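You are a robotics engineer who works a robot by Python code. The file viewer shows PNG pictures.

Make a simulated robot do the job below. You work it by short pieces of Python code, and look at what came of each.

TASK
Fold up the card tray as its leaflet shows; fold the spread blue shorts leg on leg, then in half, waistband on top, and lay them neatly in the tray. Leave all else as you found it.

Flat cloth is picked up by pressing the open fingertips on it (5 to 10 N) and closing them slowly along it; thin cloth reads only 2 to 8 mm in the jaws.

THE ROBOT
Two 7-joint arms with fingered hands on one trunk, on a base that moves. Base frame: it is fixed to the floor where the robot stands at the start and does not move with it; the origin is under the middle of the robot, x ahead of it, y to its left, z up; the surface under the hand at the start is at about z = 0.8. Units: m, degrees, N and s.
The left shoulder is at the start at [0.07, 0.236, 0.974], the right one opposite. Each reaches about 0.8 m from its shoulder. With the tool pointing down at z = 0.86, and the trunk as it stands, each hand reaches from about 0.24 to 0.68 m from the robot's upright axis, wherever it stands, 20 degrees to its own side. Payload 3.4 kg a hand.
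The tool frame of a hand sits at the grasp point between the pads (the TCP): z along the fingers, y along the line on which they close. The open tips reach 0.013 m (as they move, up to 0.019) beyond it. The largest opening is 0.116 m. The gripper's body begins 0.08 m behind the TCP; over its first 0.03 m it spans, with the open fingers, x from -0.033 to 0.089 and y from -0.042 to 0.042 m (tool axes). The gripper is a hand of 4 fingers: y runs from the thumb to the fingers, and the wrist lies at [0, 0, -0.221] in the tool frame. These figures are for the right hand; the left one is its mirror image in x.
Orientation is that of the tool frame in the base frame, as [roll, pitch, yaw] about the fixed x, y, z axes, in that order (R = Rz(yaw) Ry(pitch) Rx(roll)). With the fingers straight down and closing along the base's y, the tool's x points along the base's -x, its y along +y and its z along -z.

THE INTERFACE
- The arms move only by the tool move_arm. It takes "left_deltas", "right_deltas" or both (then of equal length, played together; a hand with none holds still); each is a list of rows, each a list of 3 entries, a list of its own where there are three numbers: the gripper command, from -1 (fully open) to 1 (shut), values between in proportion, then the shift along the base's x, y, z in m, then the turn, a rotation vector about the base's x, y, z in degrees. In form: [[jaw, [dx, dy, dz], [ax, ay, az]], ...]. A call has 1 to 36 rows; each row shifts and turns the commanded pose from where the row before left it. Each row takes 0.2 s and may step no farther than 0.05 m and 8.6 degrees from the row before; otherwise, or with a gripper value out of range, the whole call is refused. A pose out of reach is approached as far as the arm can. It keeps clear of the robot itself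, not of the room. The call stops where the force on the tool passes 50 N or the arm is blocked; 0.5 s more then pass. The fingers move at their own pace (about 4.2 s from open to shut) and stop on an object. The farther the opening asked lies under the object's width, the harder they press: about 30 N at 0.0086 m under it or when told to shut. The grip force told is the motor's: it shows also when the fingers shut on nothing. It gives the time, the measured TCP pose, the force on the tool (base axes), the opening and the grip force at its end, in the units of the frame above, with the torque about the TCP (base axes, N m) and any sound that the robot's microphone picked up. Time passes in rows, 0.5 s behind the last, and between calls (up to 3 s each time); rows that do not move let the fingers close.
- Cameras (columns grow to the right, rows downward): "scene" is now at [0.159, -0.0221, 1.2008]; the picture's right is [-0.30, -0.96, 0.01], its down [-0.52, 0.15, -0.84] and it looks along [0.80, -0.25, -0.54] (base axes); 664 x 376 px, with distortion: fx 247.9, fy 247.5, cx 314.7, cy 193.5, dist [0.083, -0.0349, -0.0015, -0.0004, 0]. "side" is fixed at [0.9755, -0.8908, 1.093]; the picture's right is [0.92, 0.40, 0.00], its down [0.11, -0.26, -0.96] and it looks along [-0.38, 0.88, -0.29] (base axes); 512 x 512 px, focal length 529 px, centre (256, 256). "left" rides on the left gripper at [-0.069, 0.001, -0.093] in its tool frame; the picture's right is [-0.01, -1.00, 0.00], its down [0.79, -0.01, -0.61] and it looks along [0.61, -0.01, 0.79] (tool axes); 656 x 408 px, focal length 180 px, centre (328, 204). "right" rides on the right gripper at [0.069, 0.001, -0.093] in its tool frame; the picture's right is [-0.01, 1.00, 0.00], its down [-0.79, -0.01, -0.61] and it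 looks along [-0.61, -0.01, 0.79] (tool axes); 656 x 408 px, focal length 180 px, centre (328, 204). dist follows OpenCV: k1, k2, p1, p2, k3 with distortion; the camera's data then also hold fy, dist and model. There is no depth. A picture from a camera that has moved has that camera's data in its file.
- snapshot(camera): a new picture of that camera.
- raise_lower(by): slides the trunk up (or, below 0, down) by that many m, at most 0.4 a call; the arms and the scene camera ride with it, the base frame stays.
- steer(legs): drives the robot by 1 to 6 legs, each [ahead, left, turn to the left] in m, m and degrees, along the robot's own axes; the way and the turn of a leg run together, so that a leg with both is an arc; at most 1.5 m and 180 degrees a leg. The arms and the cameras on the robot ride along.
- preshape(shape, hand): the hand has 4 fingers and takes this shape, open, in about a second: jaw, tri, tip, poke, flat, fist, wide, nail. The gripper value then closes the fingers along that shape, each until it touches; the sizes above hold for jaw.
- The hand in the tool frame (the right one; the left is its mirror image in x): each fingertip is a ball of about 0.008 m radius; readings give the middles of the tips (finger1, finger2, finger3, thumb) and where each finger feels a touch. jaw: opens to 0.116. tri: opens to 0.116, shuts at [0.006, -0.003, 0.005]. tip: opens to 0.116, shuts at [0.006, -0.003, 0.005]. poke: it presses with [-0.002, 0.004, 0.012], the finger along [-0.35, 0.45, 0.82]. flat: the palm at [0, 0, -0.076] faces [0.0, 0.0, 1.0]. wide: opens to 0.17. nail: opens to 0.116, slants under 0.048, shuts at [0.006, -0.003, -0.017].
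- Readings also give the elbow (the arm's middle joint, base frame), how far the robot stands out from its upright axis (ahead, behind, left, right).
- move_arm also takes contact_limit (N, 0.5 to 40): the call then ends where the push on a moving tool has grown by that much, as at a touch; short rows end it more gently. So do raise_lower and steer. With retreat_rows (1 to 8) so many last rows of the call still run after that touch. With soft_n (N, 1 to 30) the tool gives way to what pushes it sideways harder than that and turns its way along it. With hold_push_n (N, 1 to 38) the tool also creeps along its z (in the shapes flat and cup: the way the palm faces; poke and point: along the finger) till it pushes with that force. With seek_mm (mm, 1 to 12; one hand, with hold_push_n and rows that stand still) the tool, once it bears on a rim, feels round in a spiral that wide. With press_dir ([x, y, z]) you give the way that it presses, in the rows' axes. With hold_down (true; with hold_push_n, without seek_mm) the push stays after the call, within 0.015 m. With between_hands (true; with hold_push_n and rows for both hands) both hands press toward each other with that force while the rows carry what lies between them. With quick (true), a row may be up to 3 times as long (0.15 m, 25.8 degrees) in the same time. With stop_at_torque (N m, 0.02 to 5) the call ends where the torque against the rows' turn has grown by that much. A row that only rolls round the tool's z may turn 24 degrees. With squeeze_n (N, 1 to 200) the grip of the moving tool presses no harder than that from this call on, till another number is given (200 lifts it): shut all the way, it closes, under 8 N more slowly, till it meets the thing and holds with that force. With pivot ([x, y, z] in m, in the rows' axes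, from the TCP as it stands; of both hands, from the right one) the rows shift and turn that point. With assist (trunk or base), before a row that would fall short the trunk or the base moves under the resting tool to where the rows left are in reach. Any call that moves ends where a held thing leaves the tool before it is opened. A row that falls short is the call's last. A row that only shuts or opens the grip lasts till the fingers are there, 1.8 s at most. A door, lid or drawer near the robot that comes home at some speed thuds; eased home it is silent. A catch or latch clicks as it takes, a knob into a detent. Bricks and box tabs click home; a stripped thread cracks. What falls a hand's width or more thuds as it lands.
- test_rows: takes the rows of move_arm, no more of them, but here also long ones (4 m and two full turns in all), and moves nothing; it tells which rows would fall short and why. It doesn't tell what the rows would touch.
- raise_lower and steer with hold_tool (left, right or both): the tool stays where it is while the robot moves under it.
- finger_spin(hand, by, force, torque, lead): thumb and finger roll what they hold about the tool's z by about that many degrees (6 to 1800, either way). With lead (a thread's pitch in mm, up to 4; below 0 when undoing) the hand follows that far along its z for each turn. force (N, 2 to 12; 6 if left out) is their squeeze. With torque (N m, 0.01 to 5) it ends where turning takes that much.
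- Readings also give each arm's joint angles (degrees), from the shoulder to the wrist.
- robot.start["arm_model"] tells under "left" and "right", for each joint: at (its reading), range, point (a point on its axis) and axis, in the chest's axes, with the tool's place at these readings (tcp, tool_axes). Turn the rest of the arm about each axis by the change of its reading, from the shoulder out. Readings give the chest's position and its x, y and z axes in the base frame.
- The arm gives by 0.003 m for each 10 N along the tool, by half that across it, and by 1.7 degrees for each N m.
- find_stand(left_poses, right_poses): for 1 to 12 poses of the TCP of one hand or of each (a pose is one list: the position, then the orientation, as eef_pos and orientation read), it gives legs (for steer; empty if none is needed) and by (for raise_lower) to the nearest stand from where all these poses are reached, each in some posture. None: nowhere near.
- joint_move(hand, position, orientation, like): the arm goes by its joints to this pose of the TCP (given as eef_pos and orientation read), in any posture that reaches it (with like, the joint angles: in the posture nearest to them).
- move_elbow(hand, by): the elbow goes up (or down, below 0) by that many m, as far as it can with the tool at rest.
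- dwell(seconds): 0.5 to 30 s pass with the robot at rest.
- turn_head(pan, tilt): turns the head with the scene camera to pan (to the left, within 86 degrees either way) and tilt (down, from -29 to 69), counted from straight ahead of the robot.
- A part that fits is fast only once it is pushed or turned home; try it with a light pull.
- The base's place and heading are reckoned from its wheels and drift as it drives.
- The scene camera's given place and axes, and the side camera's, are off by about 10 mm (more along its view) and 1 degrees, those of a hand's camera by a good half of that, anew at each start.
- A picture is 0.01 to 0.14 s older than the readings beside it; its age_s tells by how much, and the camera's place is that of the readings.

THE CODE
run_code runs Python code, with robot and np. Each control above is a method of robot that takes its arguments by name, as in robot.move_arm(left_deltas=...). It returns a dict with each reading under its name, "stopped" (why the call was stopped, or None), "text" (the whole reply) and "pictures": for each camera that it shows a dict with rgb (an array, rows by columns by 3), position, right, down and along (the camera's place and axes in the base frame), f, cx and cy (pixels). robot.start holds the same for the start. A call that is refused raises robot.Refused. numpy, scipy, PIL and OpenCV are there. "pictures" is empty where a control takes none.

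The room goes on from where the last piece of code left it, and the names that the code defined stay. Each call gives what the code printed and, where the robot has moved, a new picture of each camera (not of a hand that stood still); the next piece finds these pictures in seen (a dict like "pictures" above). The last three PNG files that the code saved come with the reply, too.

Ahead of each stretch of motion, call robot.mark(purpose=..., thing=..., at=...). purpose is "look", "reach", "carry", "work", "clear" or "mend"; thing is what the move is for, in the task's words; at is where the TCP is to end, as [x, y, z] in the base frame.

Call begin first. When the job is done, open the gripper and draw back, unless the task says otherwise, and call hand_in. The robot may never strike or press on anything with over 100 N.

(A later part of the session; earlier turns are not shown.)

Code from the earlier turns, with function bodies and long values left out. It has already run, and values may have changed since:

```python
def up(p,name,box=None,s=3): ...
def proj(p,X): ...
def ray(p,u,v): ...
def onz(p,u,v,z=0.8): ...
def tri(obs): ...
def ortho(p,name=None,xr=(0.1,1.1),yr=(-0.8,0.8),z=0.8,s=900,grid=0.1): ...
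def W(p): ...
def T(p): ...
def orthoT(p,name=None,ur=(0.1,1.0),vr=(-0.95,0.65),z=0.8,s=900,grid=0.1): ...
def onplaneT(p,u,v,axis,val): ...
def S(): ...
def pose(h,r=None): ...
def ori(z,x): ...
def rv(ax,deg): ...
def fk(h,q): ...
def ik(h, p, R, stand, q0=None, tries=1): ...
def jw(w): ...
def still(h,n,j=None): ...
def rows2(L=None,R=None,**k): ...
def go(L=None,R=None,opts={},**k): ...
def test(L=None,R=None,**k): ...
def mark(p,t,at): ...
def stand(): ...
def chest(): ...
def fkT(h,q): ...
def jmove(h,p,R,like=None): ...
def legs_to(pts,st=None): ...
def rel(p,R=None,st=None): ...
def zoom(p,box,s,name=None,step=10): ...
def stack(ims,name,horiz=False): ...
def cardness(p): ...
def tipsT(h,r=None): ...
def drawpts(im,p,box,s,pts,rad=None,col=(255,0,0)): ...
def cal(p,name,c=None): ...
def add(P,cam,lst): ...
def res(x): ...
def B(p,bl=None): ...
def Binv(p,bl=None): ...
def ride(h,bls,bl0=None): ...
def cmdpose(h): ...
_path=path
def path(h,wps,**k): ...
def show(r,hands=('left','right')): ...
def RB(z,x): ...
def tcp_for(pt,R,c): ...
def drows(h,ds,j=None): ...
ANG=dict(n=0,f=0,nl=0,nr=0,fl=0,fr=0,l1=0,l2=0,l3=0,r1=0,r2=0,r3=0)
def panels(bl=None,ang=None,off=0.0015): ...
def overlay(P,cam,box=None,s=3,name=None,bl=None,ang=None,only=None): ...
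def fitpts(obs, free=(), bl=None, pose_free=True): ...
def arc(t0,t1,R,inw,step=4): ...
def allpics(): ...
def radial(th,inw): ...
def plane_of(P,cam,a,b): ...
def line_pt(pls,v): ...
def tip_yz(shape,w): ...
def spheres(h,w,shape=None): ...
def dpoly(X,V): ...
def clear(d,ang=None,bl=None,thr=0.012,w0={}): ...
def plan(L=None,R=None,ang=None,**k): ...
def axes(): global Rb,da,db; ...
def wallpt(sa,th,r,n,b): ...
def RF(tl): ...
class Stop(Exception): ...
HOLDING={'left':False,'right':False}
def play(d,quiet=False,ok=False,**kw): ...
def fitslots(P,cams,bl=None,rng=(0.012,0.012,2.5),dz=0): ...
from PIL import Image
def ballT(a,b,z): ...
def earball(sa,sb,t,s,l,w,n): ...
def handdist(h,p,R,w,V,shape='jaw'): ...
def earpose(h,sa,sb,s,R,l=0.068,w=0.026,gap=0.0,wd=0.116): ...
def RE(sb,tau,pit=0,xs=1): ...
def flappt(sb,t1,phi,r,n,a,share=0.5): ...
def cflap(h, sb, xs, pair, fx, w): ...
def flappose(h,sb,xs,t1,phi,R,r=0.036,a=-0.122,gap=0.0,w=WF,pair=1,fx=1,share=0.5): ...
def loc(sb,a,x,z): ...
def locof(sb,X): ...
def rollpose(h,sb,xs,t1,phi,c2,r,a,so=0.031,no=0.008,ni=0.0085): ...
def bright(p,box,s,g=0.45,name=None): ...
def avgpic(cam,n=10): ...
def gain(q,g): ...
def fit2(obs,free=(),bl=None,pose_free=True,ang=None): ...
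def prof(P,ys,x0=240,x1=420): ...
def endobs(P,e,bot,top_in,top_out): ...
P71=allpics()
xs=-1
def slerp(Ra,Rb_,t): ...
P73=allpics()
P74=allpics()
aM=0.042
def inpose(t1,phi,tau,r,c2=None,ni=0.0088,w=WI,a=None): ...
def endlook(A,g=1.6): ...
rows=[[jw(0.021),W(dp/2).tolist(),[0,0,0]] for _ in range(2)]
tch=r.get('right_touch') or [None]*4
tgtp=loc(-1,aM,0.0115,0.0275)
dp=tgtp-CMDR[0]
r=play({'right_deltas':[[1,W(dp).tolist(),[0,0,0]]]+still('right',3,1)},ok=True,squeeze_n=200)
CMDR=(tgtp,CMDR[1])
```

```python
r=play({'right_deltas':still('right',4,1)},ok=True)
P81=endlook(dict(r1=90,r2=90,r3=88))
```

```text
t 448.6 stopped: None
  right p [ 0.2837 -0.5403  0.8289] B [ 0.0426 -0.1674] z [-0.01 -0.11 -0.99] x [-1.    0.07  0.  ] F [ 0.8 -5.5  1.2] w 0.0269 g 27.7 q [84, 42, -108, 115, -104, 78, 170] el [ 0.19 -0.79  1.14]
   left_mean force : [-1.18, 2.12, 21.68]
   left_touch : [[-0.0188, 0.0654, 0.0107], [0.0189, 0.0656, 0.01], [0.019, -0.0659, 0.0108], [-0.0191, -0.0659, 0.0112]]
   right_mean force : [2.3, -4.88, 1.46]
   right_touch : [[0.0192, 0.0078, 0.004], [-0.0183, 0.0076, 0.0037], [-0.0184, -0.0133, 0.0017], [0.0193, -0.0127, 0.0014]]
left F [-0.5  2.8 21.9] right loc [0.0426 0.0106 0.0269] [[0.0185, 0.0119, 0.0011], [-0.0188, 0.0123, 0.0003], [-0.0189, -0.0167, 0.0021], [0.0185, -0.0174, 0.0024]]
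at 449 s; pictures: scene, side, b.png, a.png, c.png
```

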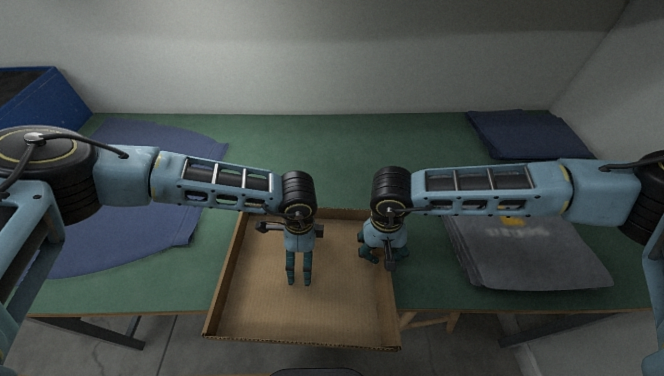

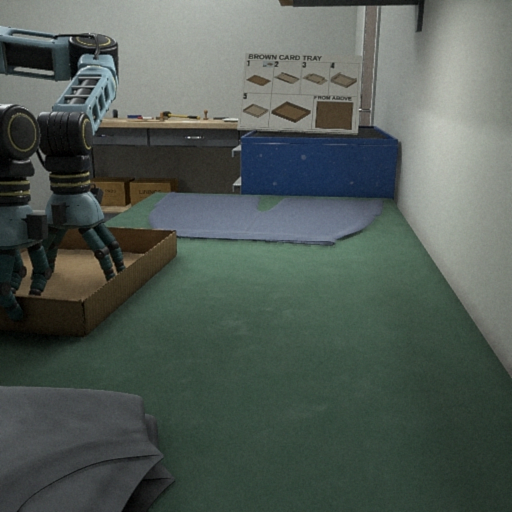

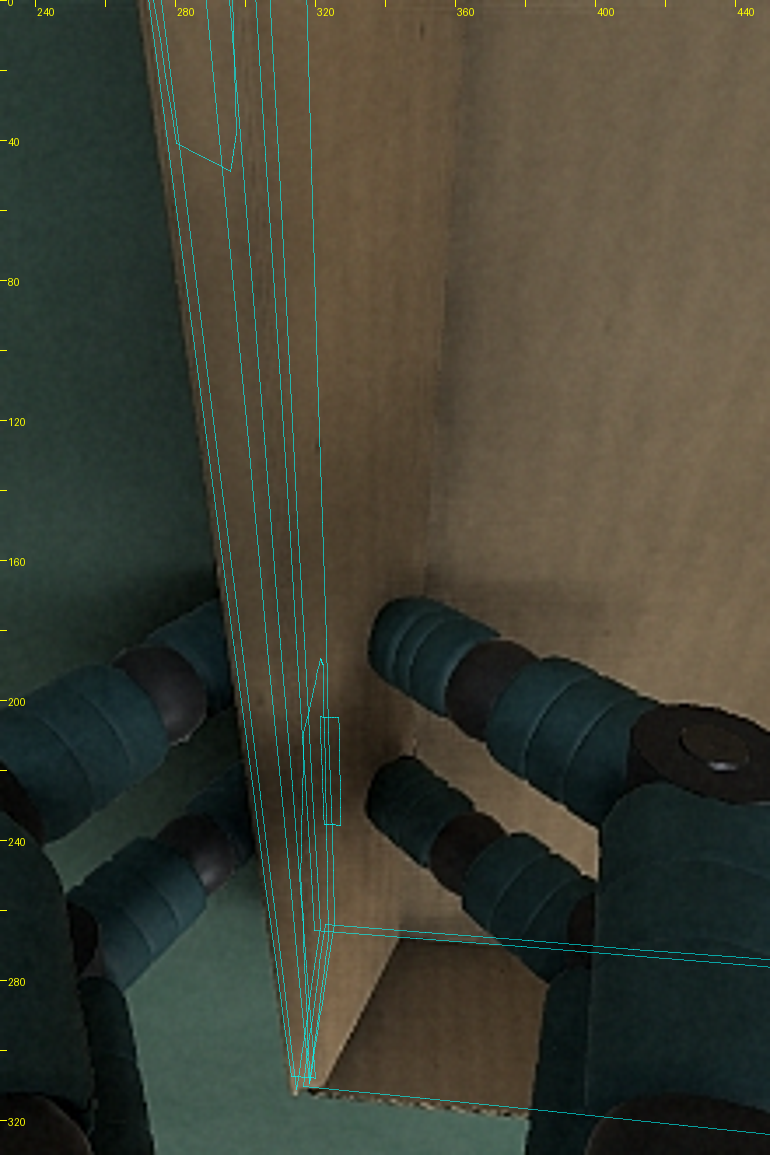

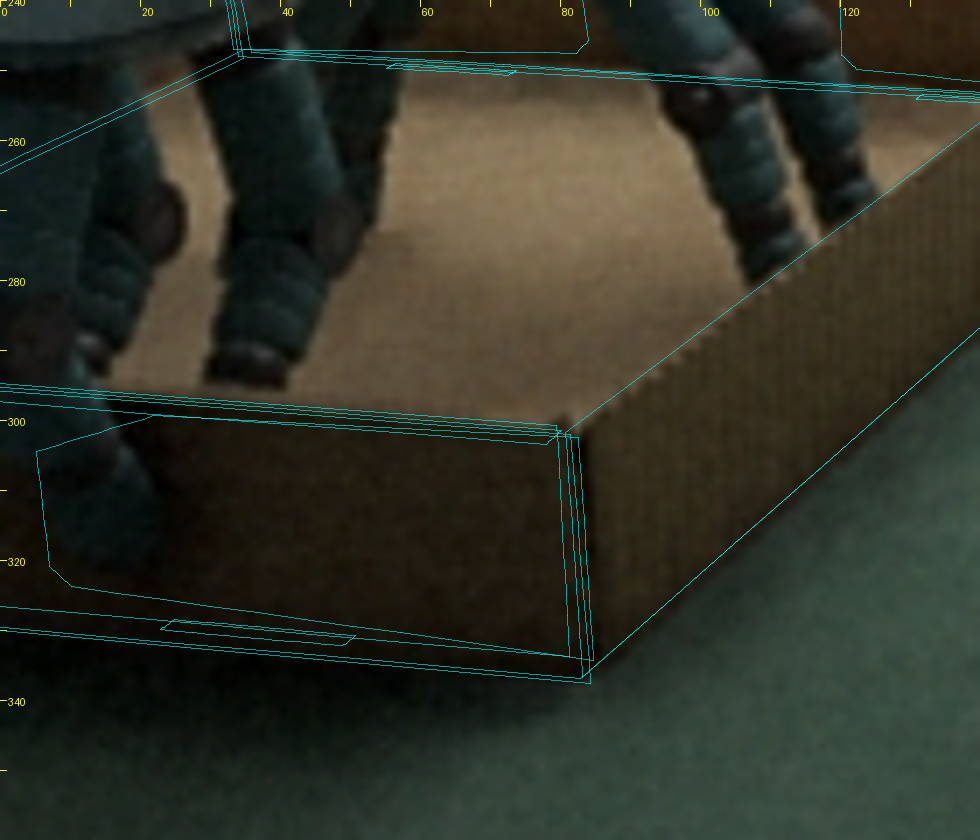

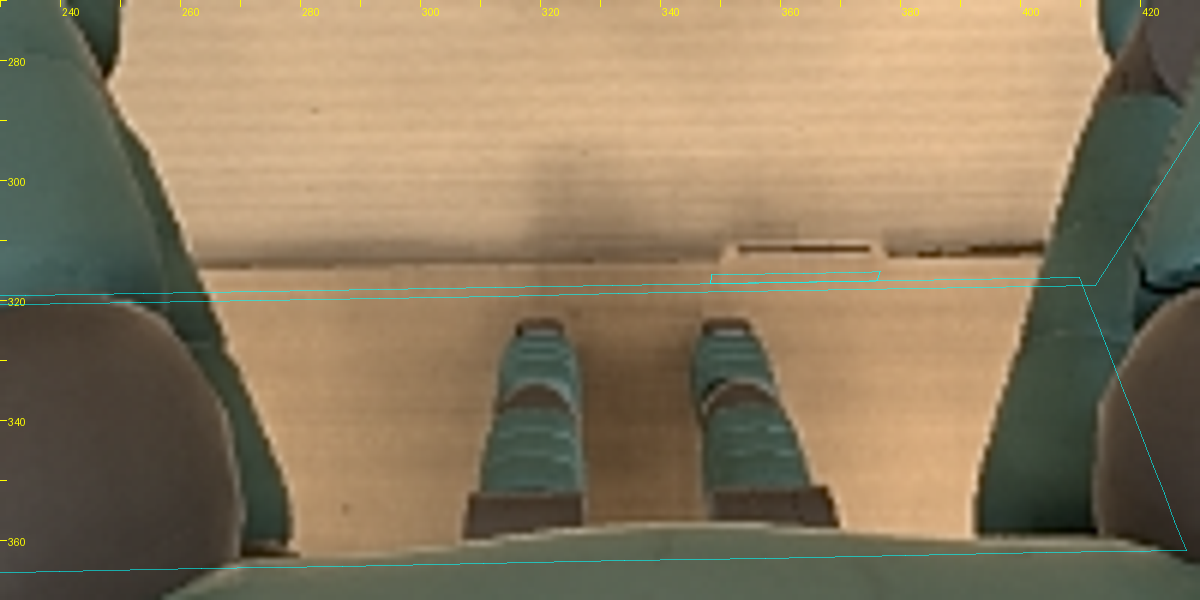

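```python
tgtp=loc(-1,aM,0.0045,0.0285);dp=tgtp-CMDR[0]
mark('work','card tray',tgtp)
r=play({'right_deltas':[[1,W(dp/4).tolist(),[0,0,0]]]*4},ok=True);CMDR=(tgtp,CMDR[1])
P82=endlook(dict(r1=90,r2=90,r3=88))
```

```text
t 450.1 stopped: None
  right p [ 0.2834 -0.5444  0.8288] B [ 0.0426 -0.1716] z [-0.01 -0.11 -0.99] x [-1.    0.07  0.  ] F [ 1.7  3.6 -3.4] w 0.0241 g 30.2 q [84, 44, -108, 116, -105, 78, 169] el [ 0.18 -0.79  1.14]
   left_touch : [[-0.0192, 0.066, 0.0098], [0.0185, 0.0658, 0.0092], [0.019, -0.0664, 0.0112], [-0.0193, -0.0661, 0.0105]]
   right_touch : [[0.0193, 0.0066, 0.002], [-0.0197, 0.0075, 0.0012], [-0.0187, -0.0082, 0.0007], [0.0191, -0.0077, 0.0]]
left F [-0.8 -0.1 21.3] right loc [0.0426 0.0064 0.0268] [[0.0185, 0.0119, 0.0011], [-0.0188, 0.0123, 0.0003], [-0.0187, -0.0135, 0.0015], [0.02, -0.0135, 0.0007]]
at 450 s; pictures: scene, right, side, b.png, a.png, c.png
```

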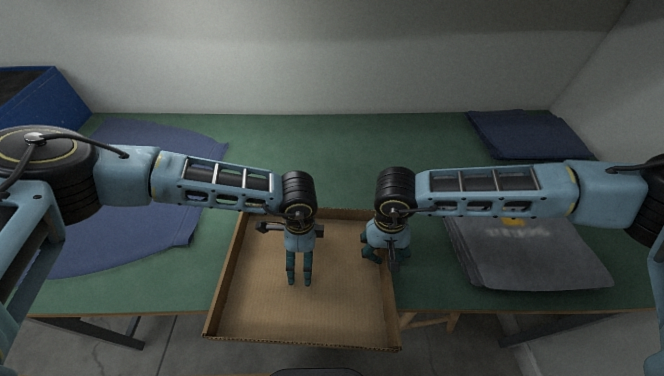

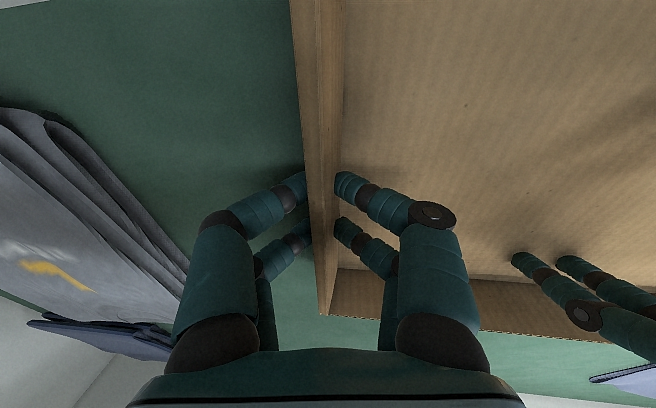

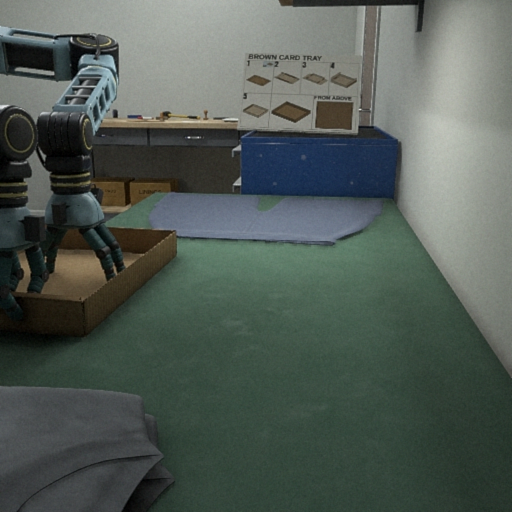

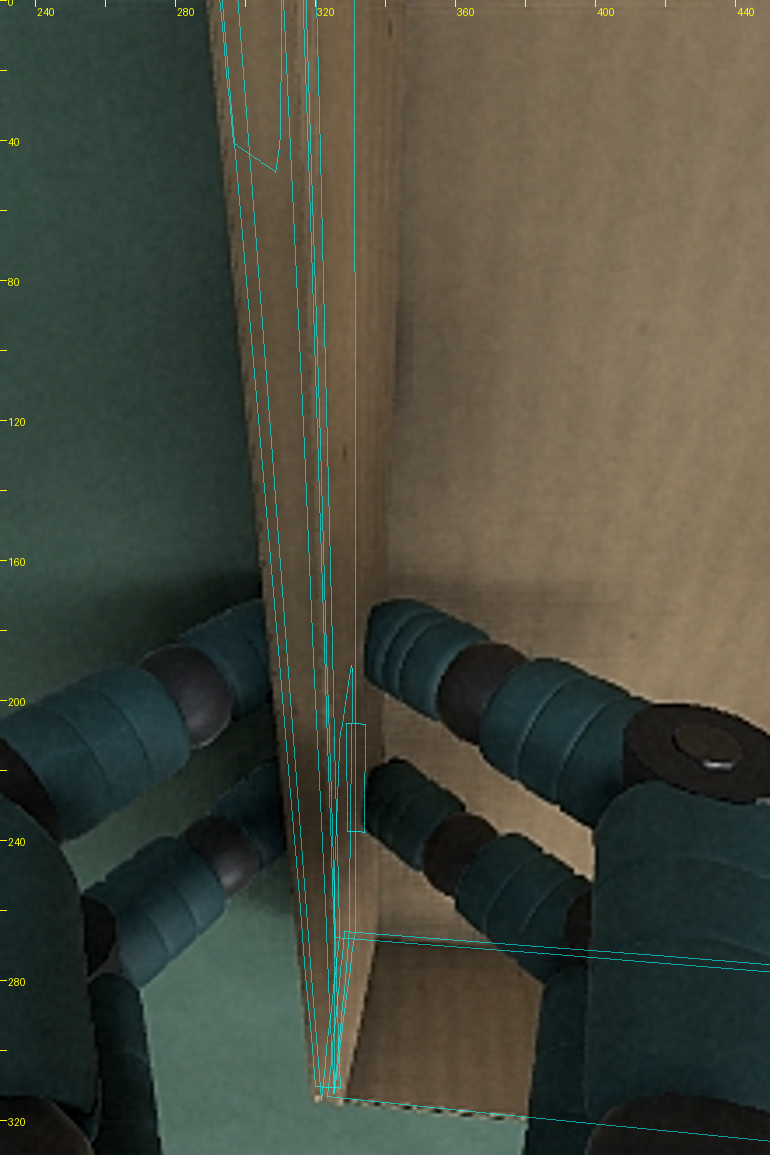

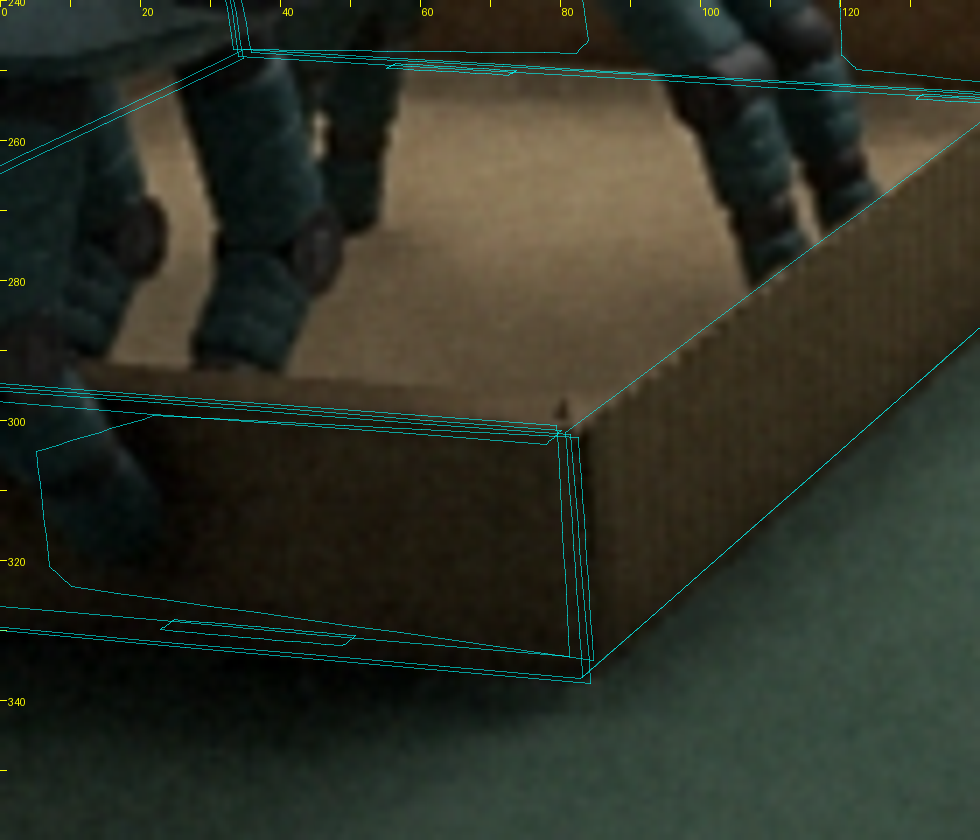

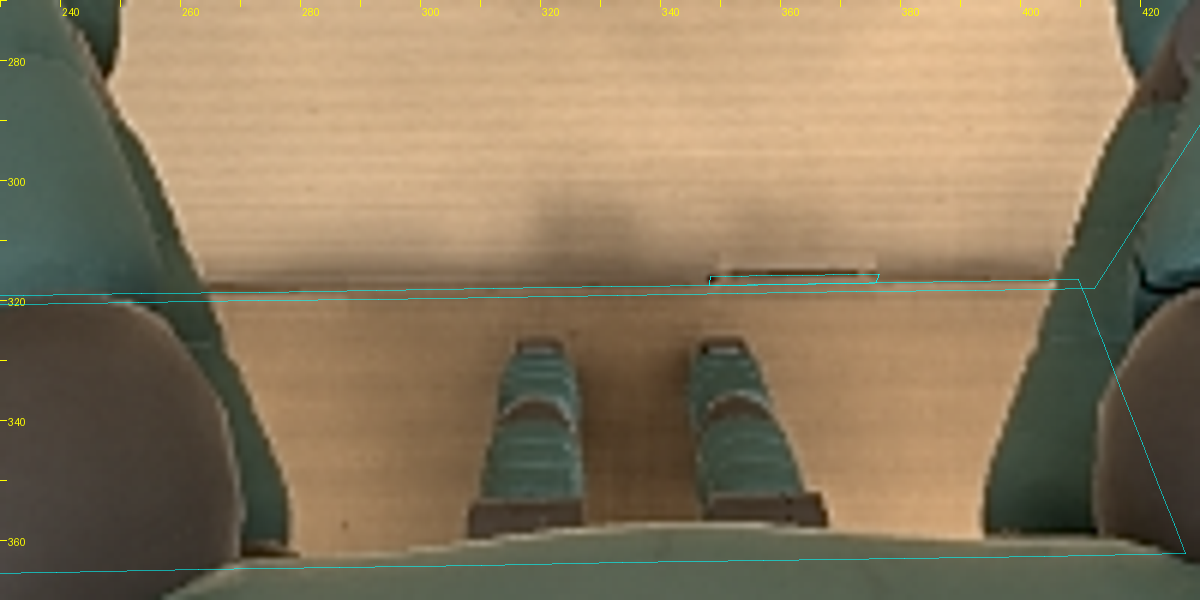

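```python
tgtp=loc(-1,aM,0.0025,0.0285);dp=tgtp-CMDR[0]
r=play({'right_deltas':[[1,W(dp/2).tolist(),[0,0,0]]]*2},ok=True);CMDR=(tgtp,CMDR[1])
P83=endlook(dict(r1=90,r2=65,r3=113))
```

```text
t 451.4 stopped: None
  right p [ 0.2834 -0.5466  0.8275] B [ 0.0427 -0.1738] z [-0.01 -0.11 -0.99] x [-1.    0.07  0.  ] F [ 0.1  4.1 -6.4] w 0.0224 g 29.8 q [84, 44, -108, 115, -105, 78, 169] el [ 0.18 -0.79  1.14]
   left_touch : [[-0.0185, 0.0658, 0.0103], [0.0196, 0.0658, 0.0104], [0.0192, -0.0663, 0.0101], [-0.0177, -0.0657, 0.0092]]
   right_touch : [[0.02, 0.0038, 0.001], [-0.0188, 0.004, 0.0001], [-0.0189, -0.0047, 0.0003], [0.0189, -0.0046, -0.001]]
left F [-0.6  0.6 21.4] right loc [0.0427 0.0042 0.0255] [[0.0196, 0.0091, 0.0004], [-0.0192, 0.0093, 0.0001], [-0.0193, -0.0104, -0.0002], [0.0196, -0.0112, -0.0001]]
at 451 s; pictures: scene, side, b.png, a.png, c.png
```

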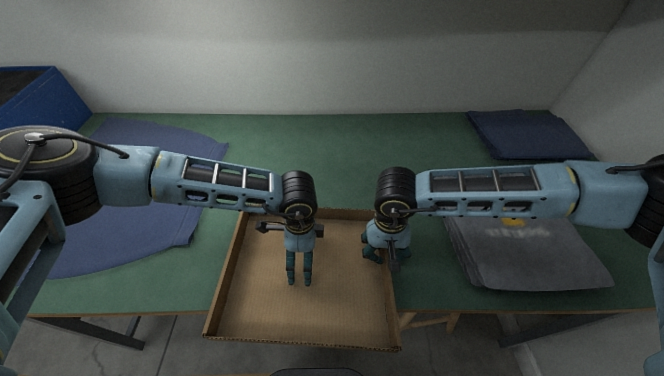

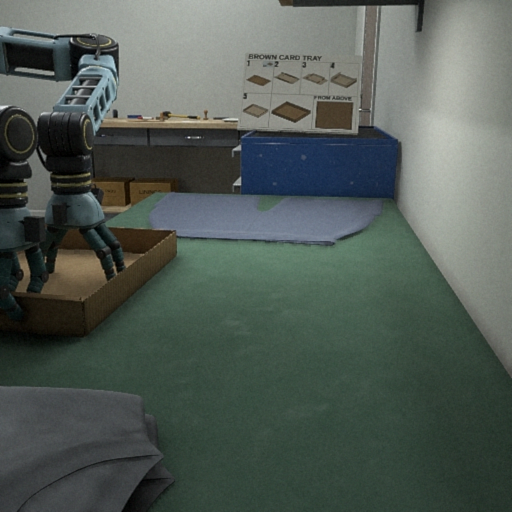

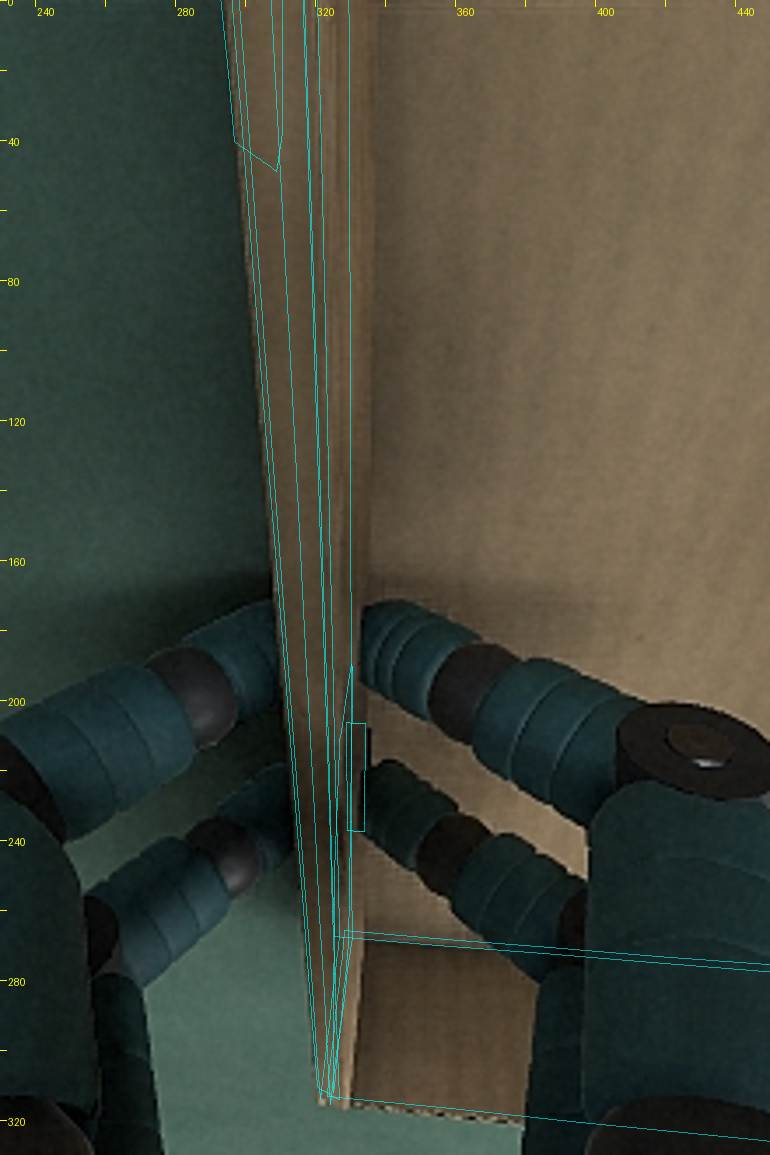

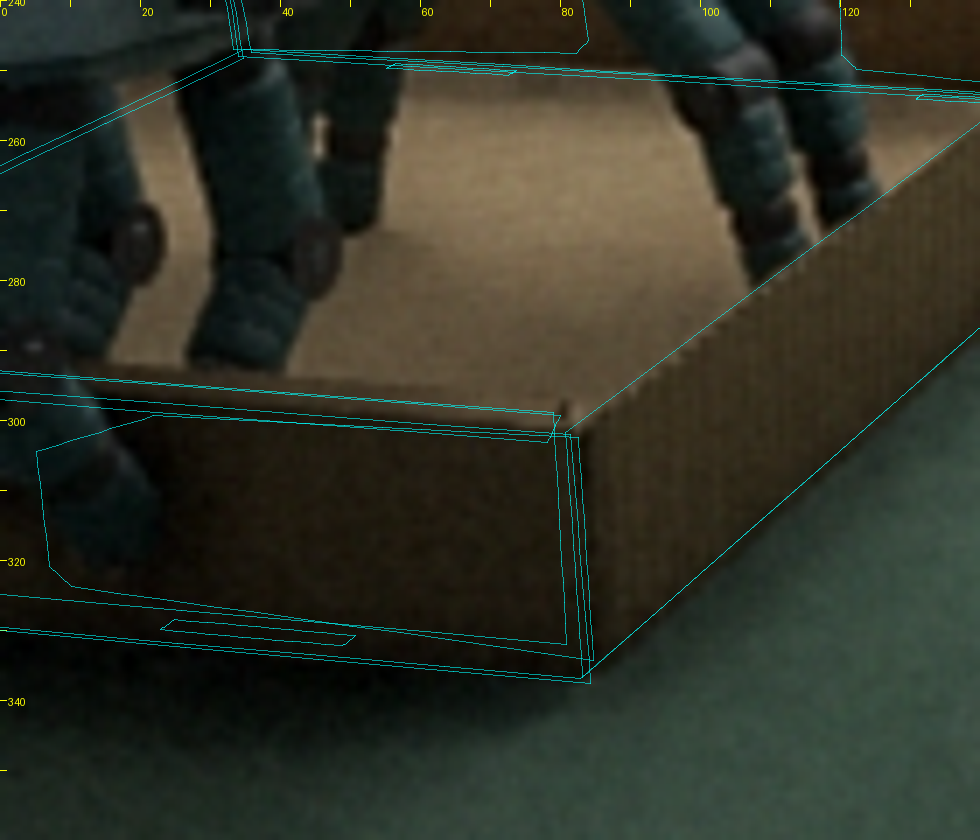

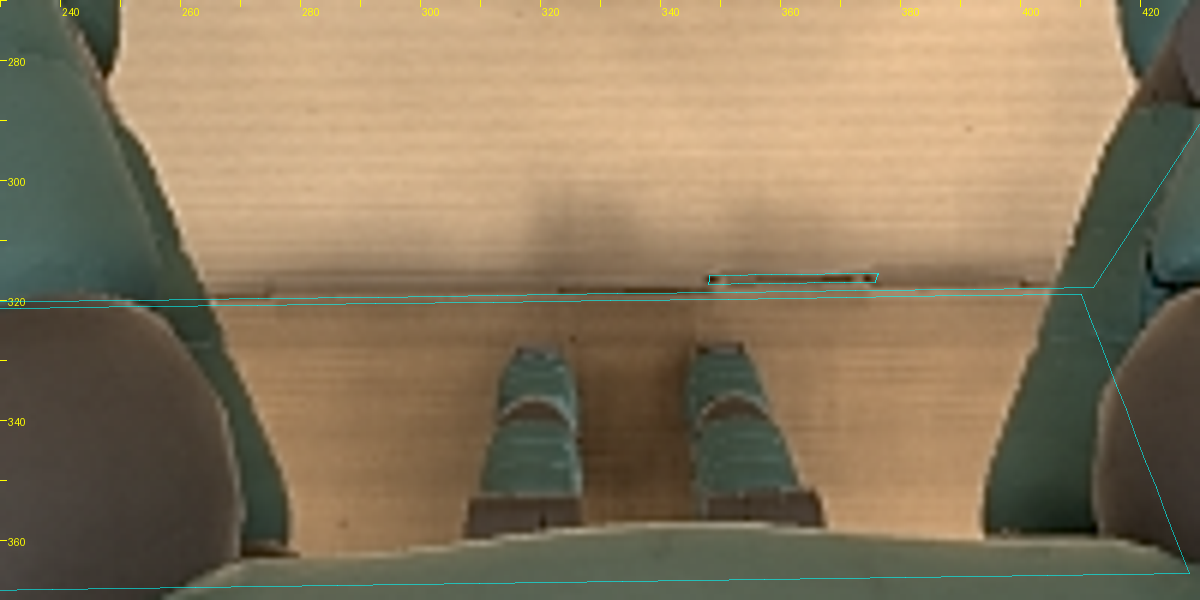

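```python
tgtp=loc(-1,aM,0.0035,0.0190);dp=tgtp-CMDR[0]
mark('work','card tray',tgtp)
r=play({'right_deltas':[[1,W(dp/4).tolist(),[0,0,0]]]*4},ok=True);CMDR=(tgtp,CMDR[1])
if not r['stopped'] and 'click, click' not in str(r.get('heard','')):
    L=[(loc(-1,aM,0.0042,0.0170),RE(-1,-12,0,xs),1)]
    rr=_path('right',L,start=CMDR,n=5,ease=False)
    r=play({'right_deltas':rr},ok=True,squeeze_n=12);CMDR=L[0][:2]
P84=endlook(dict(r1=90,r2=90,r3=90))
```

```text
t 452.7 stopped: None
  right p [ 0.2833 -0.5463  0.8262] B [ 0.0425 -0.1734] z [-0.01 -0.11 -0.99] x [-1.    0.07  0.  ] F [ 0.9  1.  15.5] w 0.0228 g 30.0 q [84, 43, -108, 115, -105, 78, 169] el [ 0.18 -0.79  1.14]
   left_touch : [[-0.0184, 0.0654, 0.0102], [0.0184, 0.0651, 0.0106], [0.0182, -0.0661, 0.0093], [-0.0179, -0.0658, 0.0099]]
   right_touch : [[0.0189, 0.0044, -0.0005], [-0.0195, 0.0037, 0.0001], [-0.0189, -0.0065, 0.0001], [0.019, -0.006, -0.0005]]
t 454.3 stopped: None
  right p [ 0.2831 -0.5455  0.8217] B [ 0.0423 -0.1727] z [-0.01 -0.21 -0.98] x [-1.    0.08 -0.  ] F [1.9 0.8 7.2] w 0.0241 g 12.3 q [84, 38, -109, 112, -106, 83, 172] el [ 0.2  -0.77  1.14]
   left_touch : [[-0.02, 0.0667, 0.0092], [0.0193, 0.0667, 0.0099], [0.0198, -0.066, 0.0109], [-0.0196, -0.0662, 0.0114]]
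   right_touch : [[0.0184, 0.0031, 0.0012], [-0.0182, 0.0039, 0.0022], [-0.0196, -0.0067, -0.0004], None]
   heard : click, click
left F [ 0.2  0.4 21.5] right loc [0.0423 0.0053 0.0197] [[0.0191, 0.0099, -0.0005], [-0.0192, 0.0101, 0.0001], [-0.0191, -0.0123, 0.001], [0.0186, -0.014, 0.0019]]
at 454 s; pictures: scene, right, side, b.png, a.png, c.png
```

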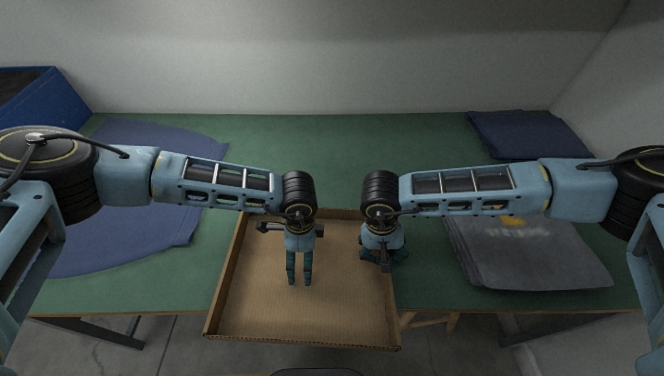

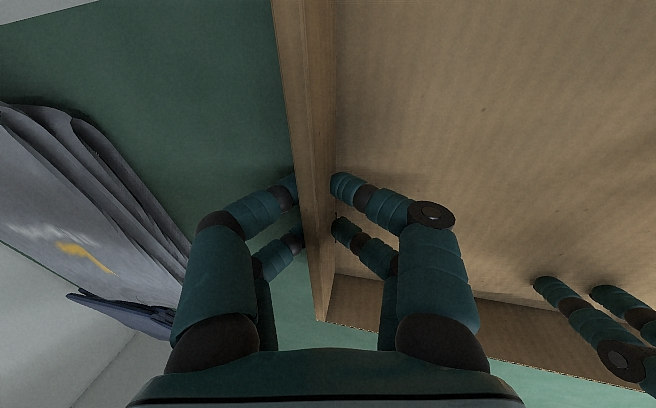

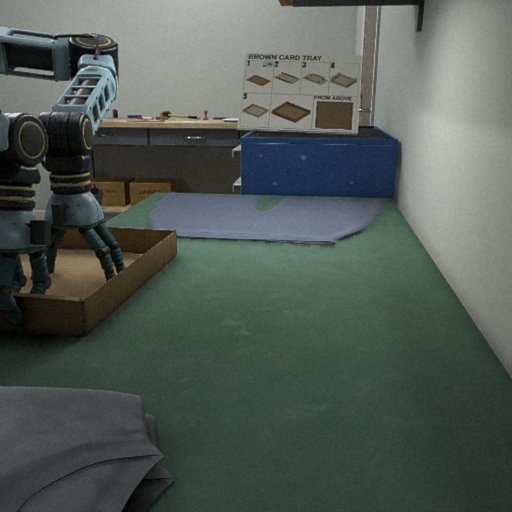

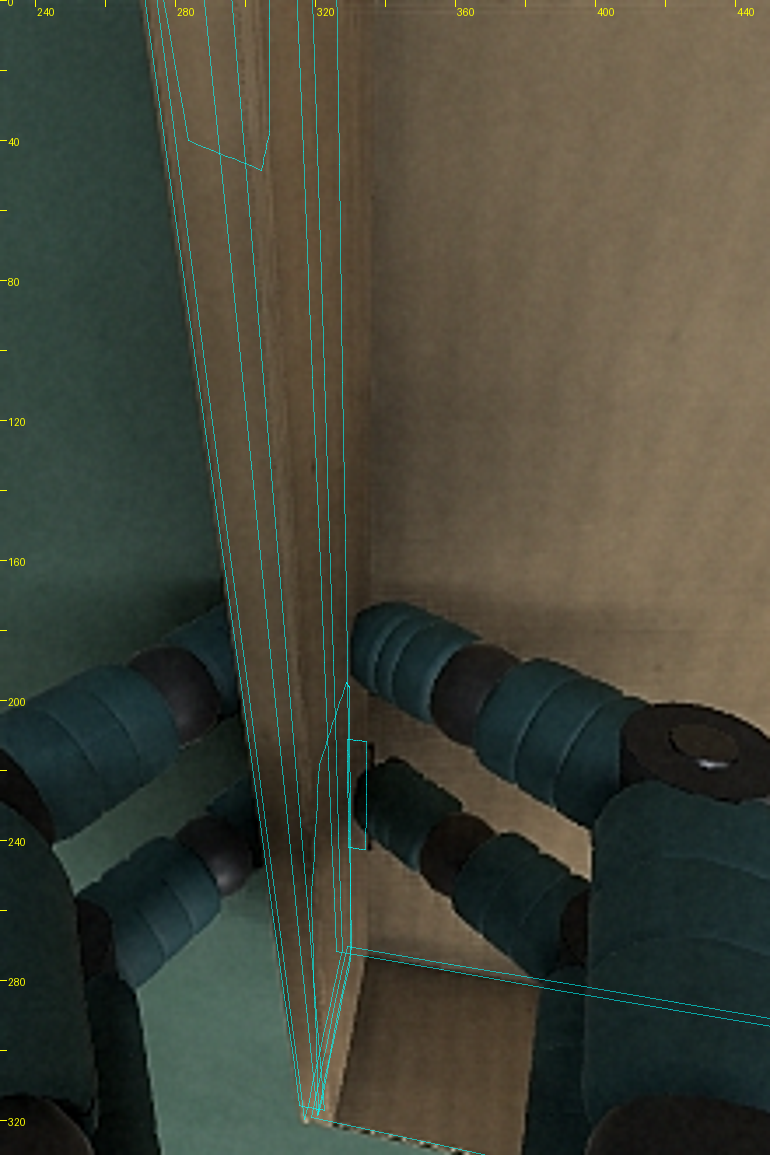

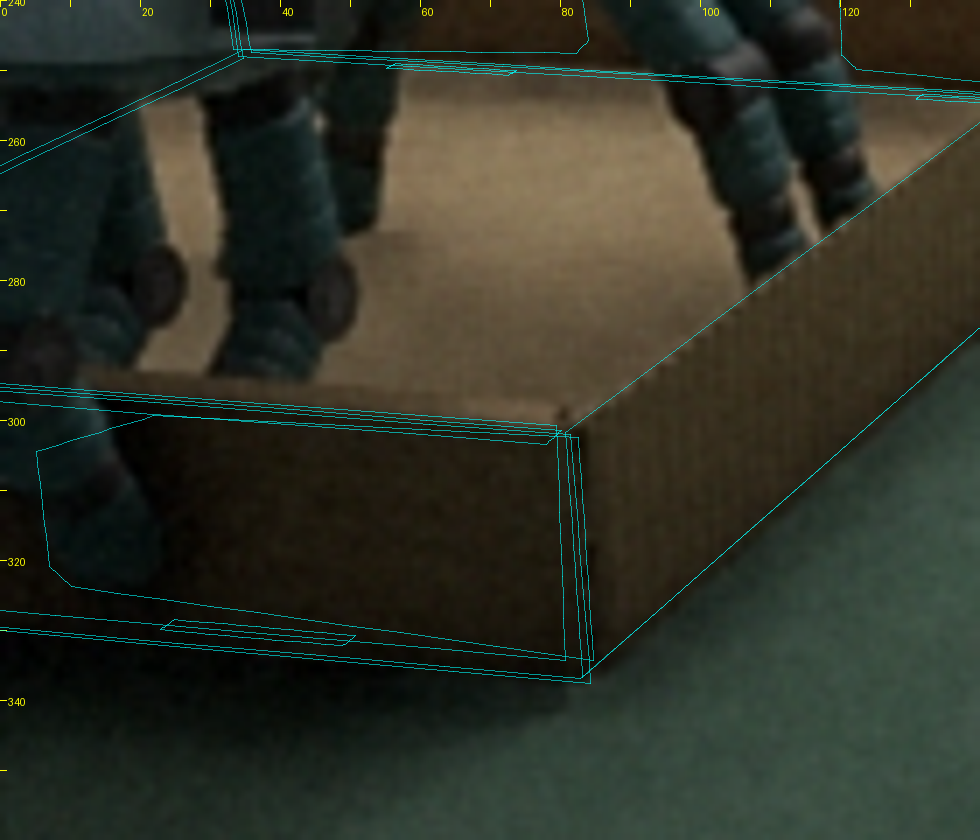

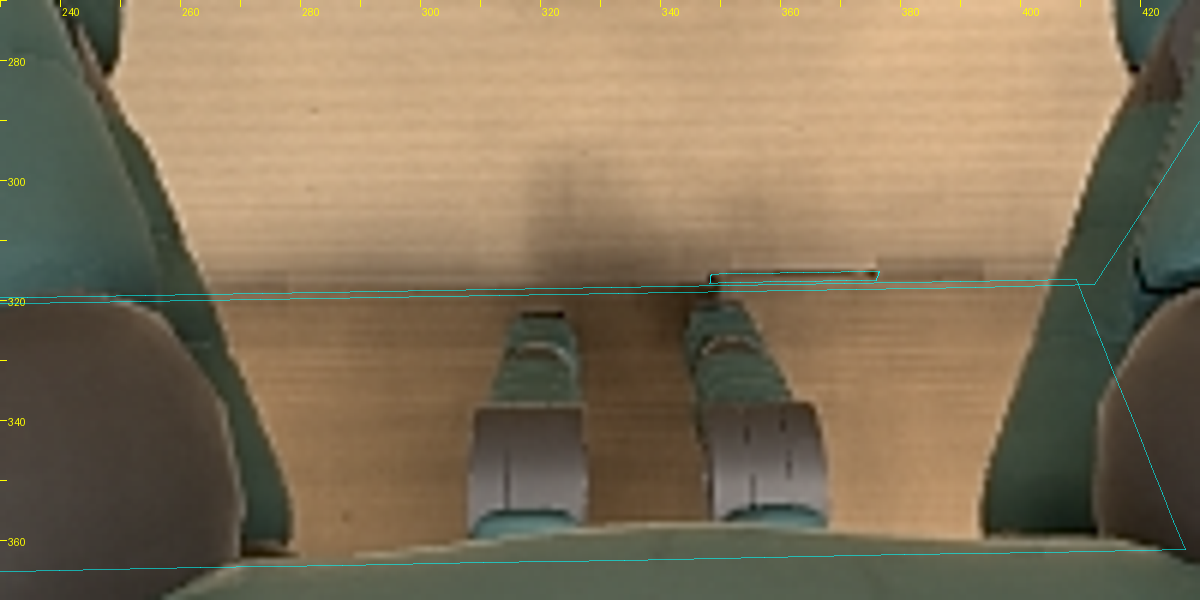

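```python
ANG.update(r1=90,r2=88,r3=92,fr=90,nr=90,n=89,f=89)
print(robot.start['text'] if 'text' in robot.start else robot.start.keys())
ims=[Image.fromarray(robot.start['pictures'][c]['rgb']) for c in ('scene','side')]
stack([i.resize((int(i.width*1.6),int(i.height*1.6)),Image.BICUBIC) for i in ims],'a.png',True)
stack([zoom(P73['right'],(100,0,500,200),3,step=20),zoom(P74['right'],(180,0,580,200),3,step=20)],'b.png')
```

```text
time: 0.0
left_eef_pos: [0.4868, 0.1104, 0.9903]
left_orientation: [-180.0, 0.0, 180.0]
left_wrist_force: [0.0, 0.0, 0.0]
left_wrist_torque: [0.0, 0.0, 0.0]
left_grip_width: 0.1159
left_grasp_force: 0.0
left_shape: jaw
left_fingertips: [[-0.0189, 0.0663, 0.0057], [0.0187, 0.0655, 0.0052], [0.0195, -0.0651, 0.0049], [-0.0192, -0.0652, 0.0051]]
left_joint angles: [137.0, 21.1, -114.7, 76.3, -48.0, 96.6, -42.1]
left_elbow: [0.259, 0.31, 1.159]
right_eef_pos: [0.3525, -0.2579, 1.0292]
right_orientation: [180.0, 0.0, -179.6]
right_wrist_force: [0.0, 0.0, 0.0]
right_wrist_torque: [0.0, 0.0, 0.0]
right_grip_width: 0.1159
right_grasp_force: 0.1
right_shape: jaw
right_fingertips: [[0.0188, 0.0665, 0.0046], [-0.0183, 0.0659, 0.0048], [-0.0188, -0.0659, 0.0053], [0.0189, -0.0662, 0.0059]]
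right_joint angles: [1.3, 133.7, 32.1, 107.9, -37.5, 99.2, 125.1]
right_elbow: [0.09, -0.423, 1.175]
trunk travel left (down, up): [-0.481, 0.459]
robot x, y, heading: [-0.0037, -0.0013, -0.1]
stands out: [0.58, 0.26, 0.39, 0.49]
chest position: [0.0094, 0.0066, 0.9771]
chest axes: [[1.0, 0.0, -0.0096], [-0.0001, 1.0, -0.0067], [0.0096, 0.0067, 0.9999]]
head pan, tilt: [-17.2, 32.6]
at 454 s; pictures: a.png, b.png
```

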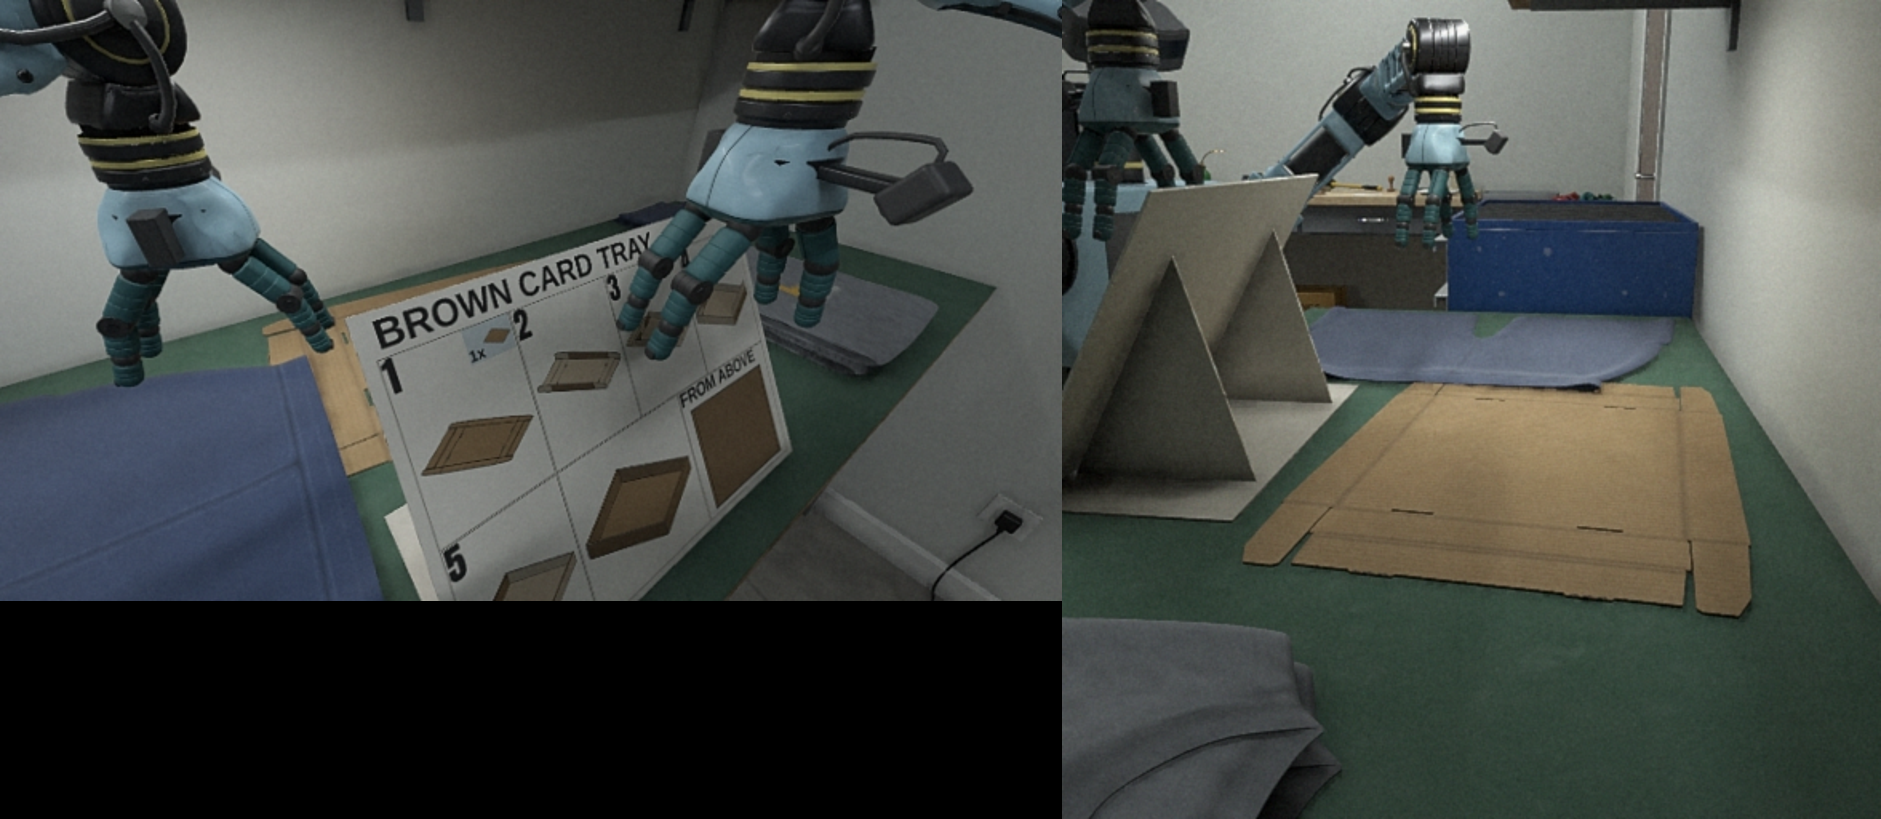

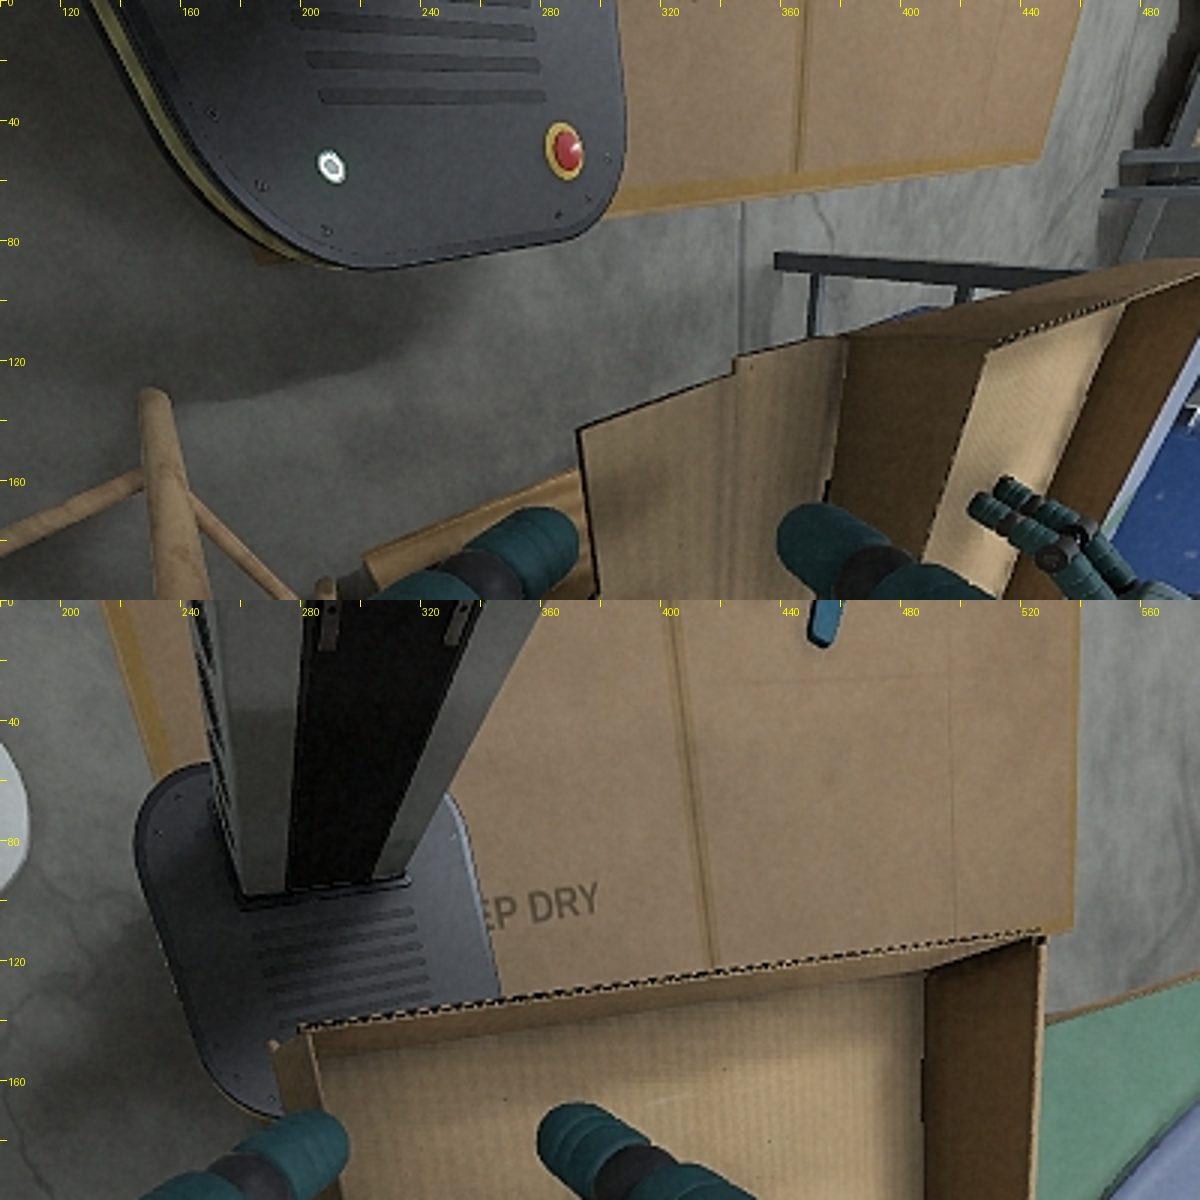

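```python
c73=cal(P73['right'],'right');c71=cal(P71['right'],'right');c74=cal(P74['right'],'right')
X,res_=tri([(c73,210.5,55.5),(c71,341.5,126.5)]);print(T(X),res_);zb=X[2]
st=stand()
for uv in [(140,0),(180,66),(225,89),(288,79),(305,62),(308,40),(306,0)]: print('base',np.round(onplaneT(c73,*uv,2,zb)-[st[0],st[1],0],3))
for uv in [(260,98),(315,93)]: print('column',np.round(onplaneT(c74,*uv,2,zb)-[st[0],st[1],0],3))
for uv in [(358,84),(358,89)]: print('leg foot',np.round(onplaneT(c73,*uv,2,0),3))
print('stool leg',np.round(onplaneT(c73,151,130,2,0),3))
s0=cal(robot.start['pictures']['side'],'side')
for uv in [(105,325),(185,241)]: print('leaflet foot',np.round(onplaneT(s0,*uv,2,0.802),3))
P=allpics()
orthoT(cal(P['scene'],'scene'),'a.png',ur=(0.1,1.0),vr=(-0.75,0.65),z=0.803,s=1000)
orthoT(cal(P['side'],'side'),'b.png',ur=(0.1,1.0),vr=(-0.35,0.65),z=0.803,s=1000)
```

```text
[ 0.0347 -0.5069  0.2416] [array([-0.5,  0.1]), array([0.1, 0.3])]
base [ 0.047 -0.216  0.242]
base [ 0.156 -0.199  0.242]
base [ 0.216 -0.113  0.242]
base [0.215 0.108 0.242]
base [0.172 0.192 0.242]
base [0.113 0.215 0.242]
base [0.019 0.223 0.242]
column [-0.067 -0.109  0.242]
column [-0.058  0.112  0.242]
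leg foot [0.213 0.406 0.   ]
leg foot [ 0.242  0.408 -0.   ]
stool leg [ 0.219 -0.718  0.   ]
leaflet foot [ 0.398 -0.517  0.802]
leaflet foot [ 0.401 -0.097  0.802]
at 454 s; pictures: a.png, b.png
```

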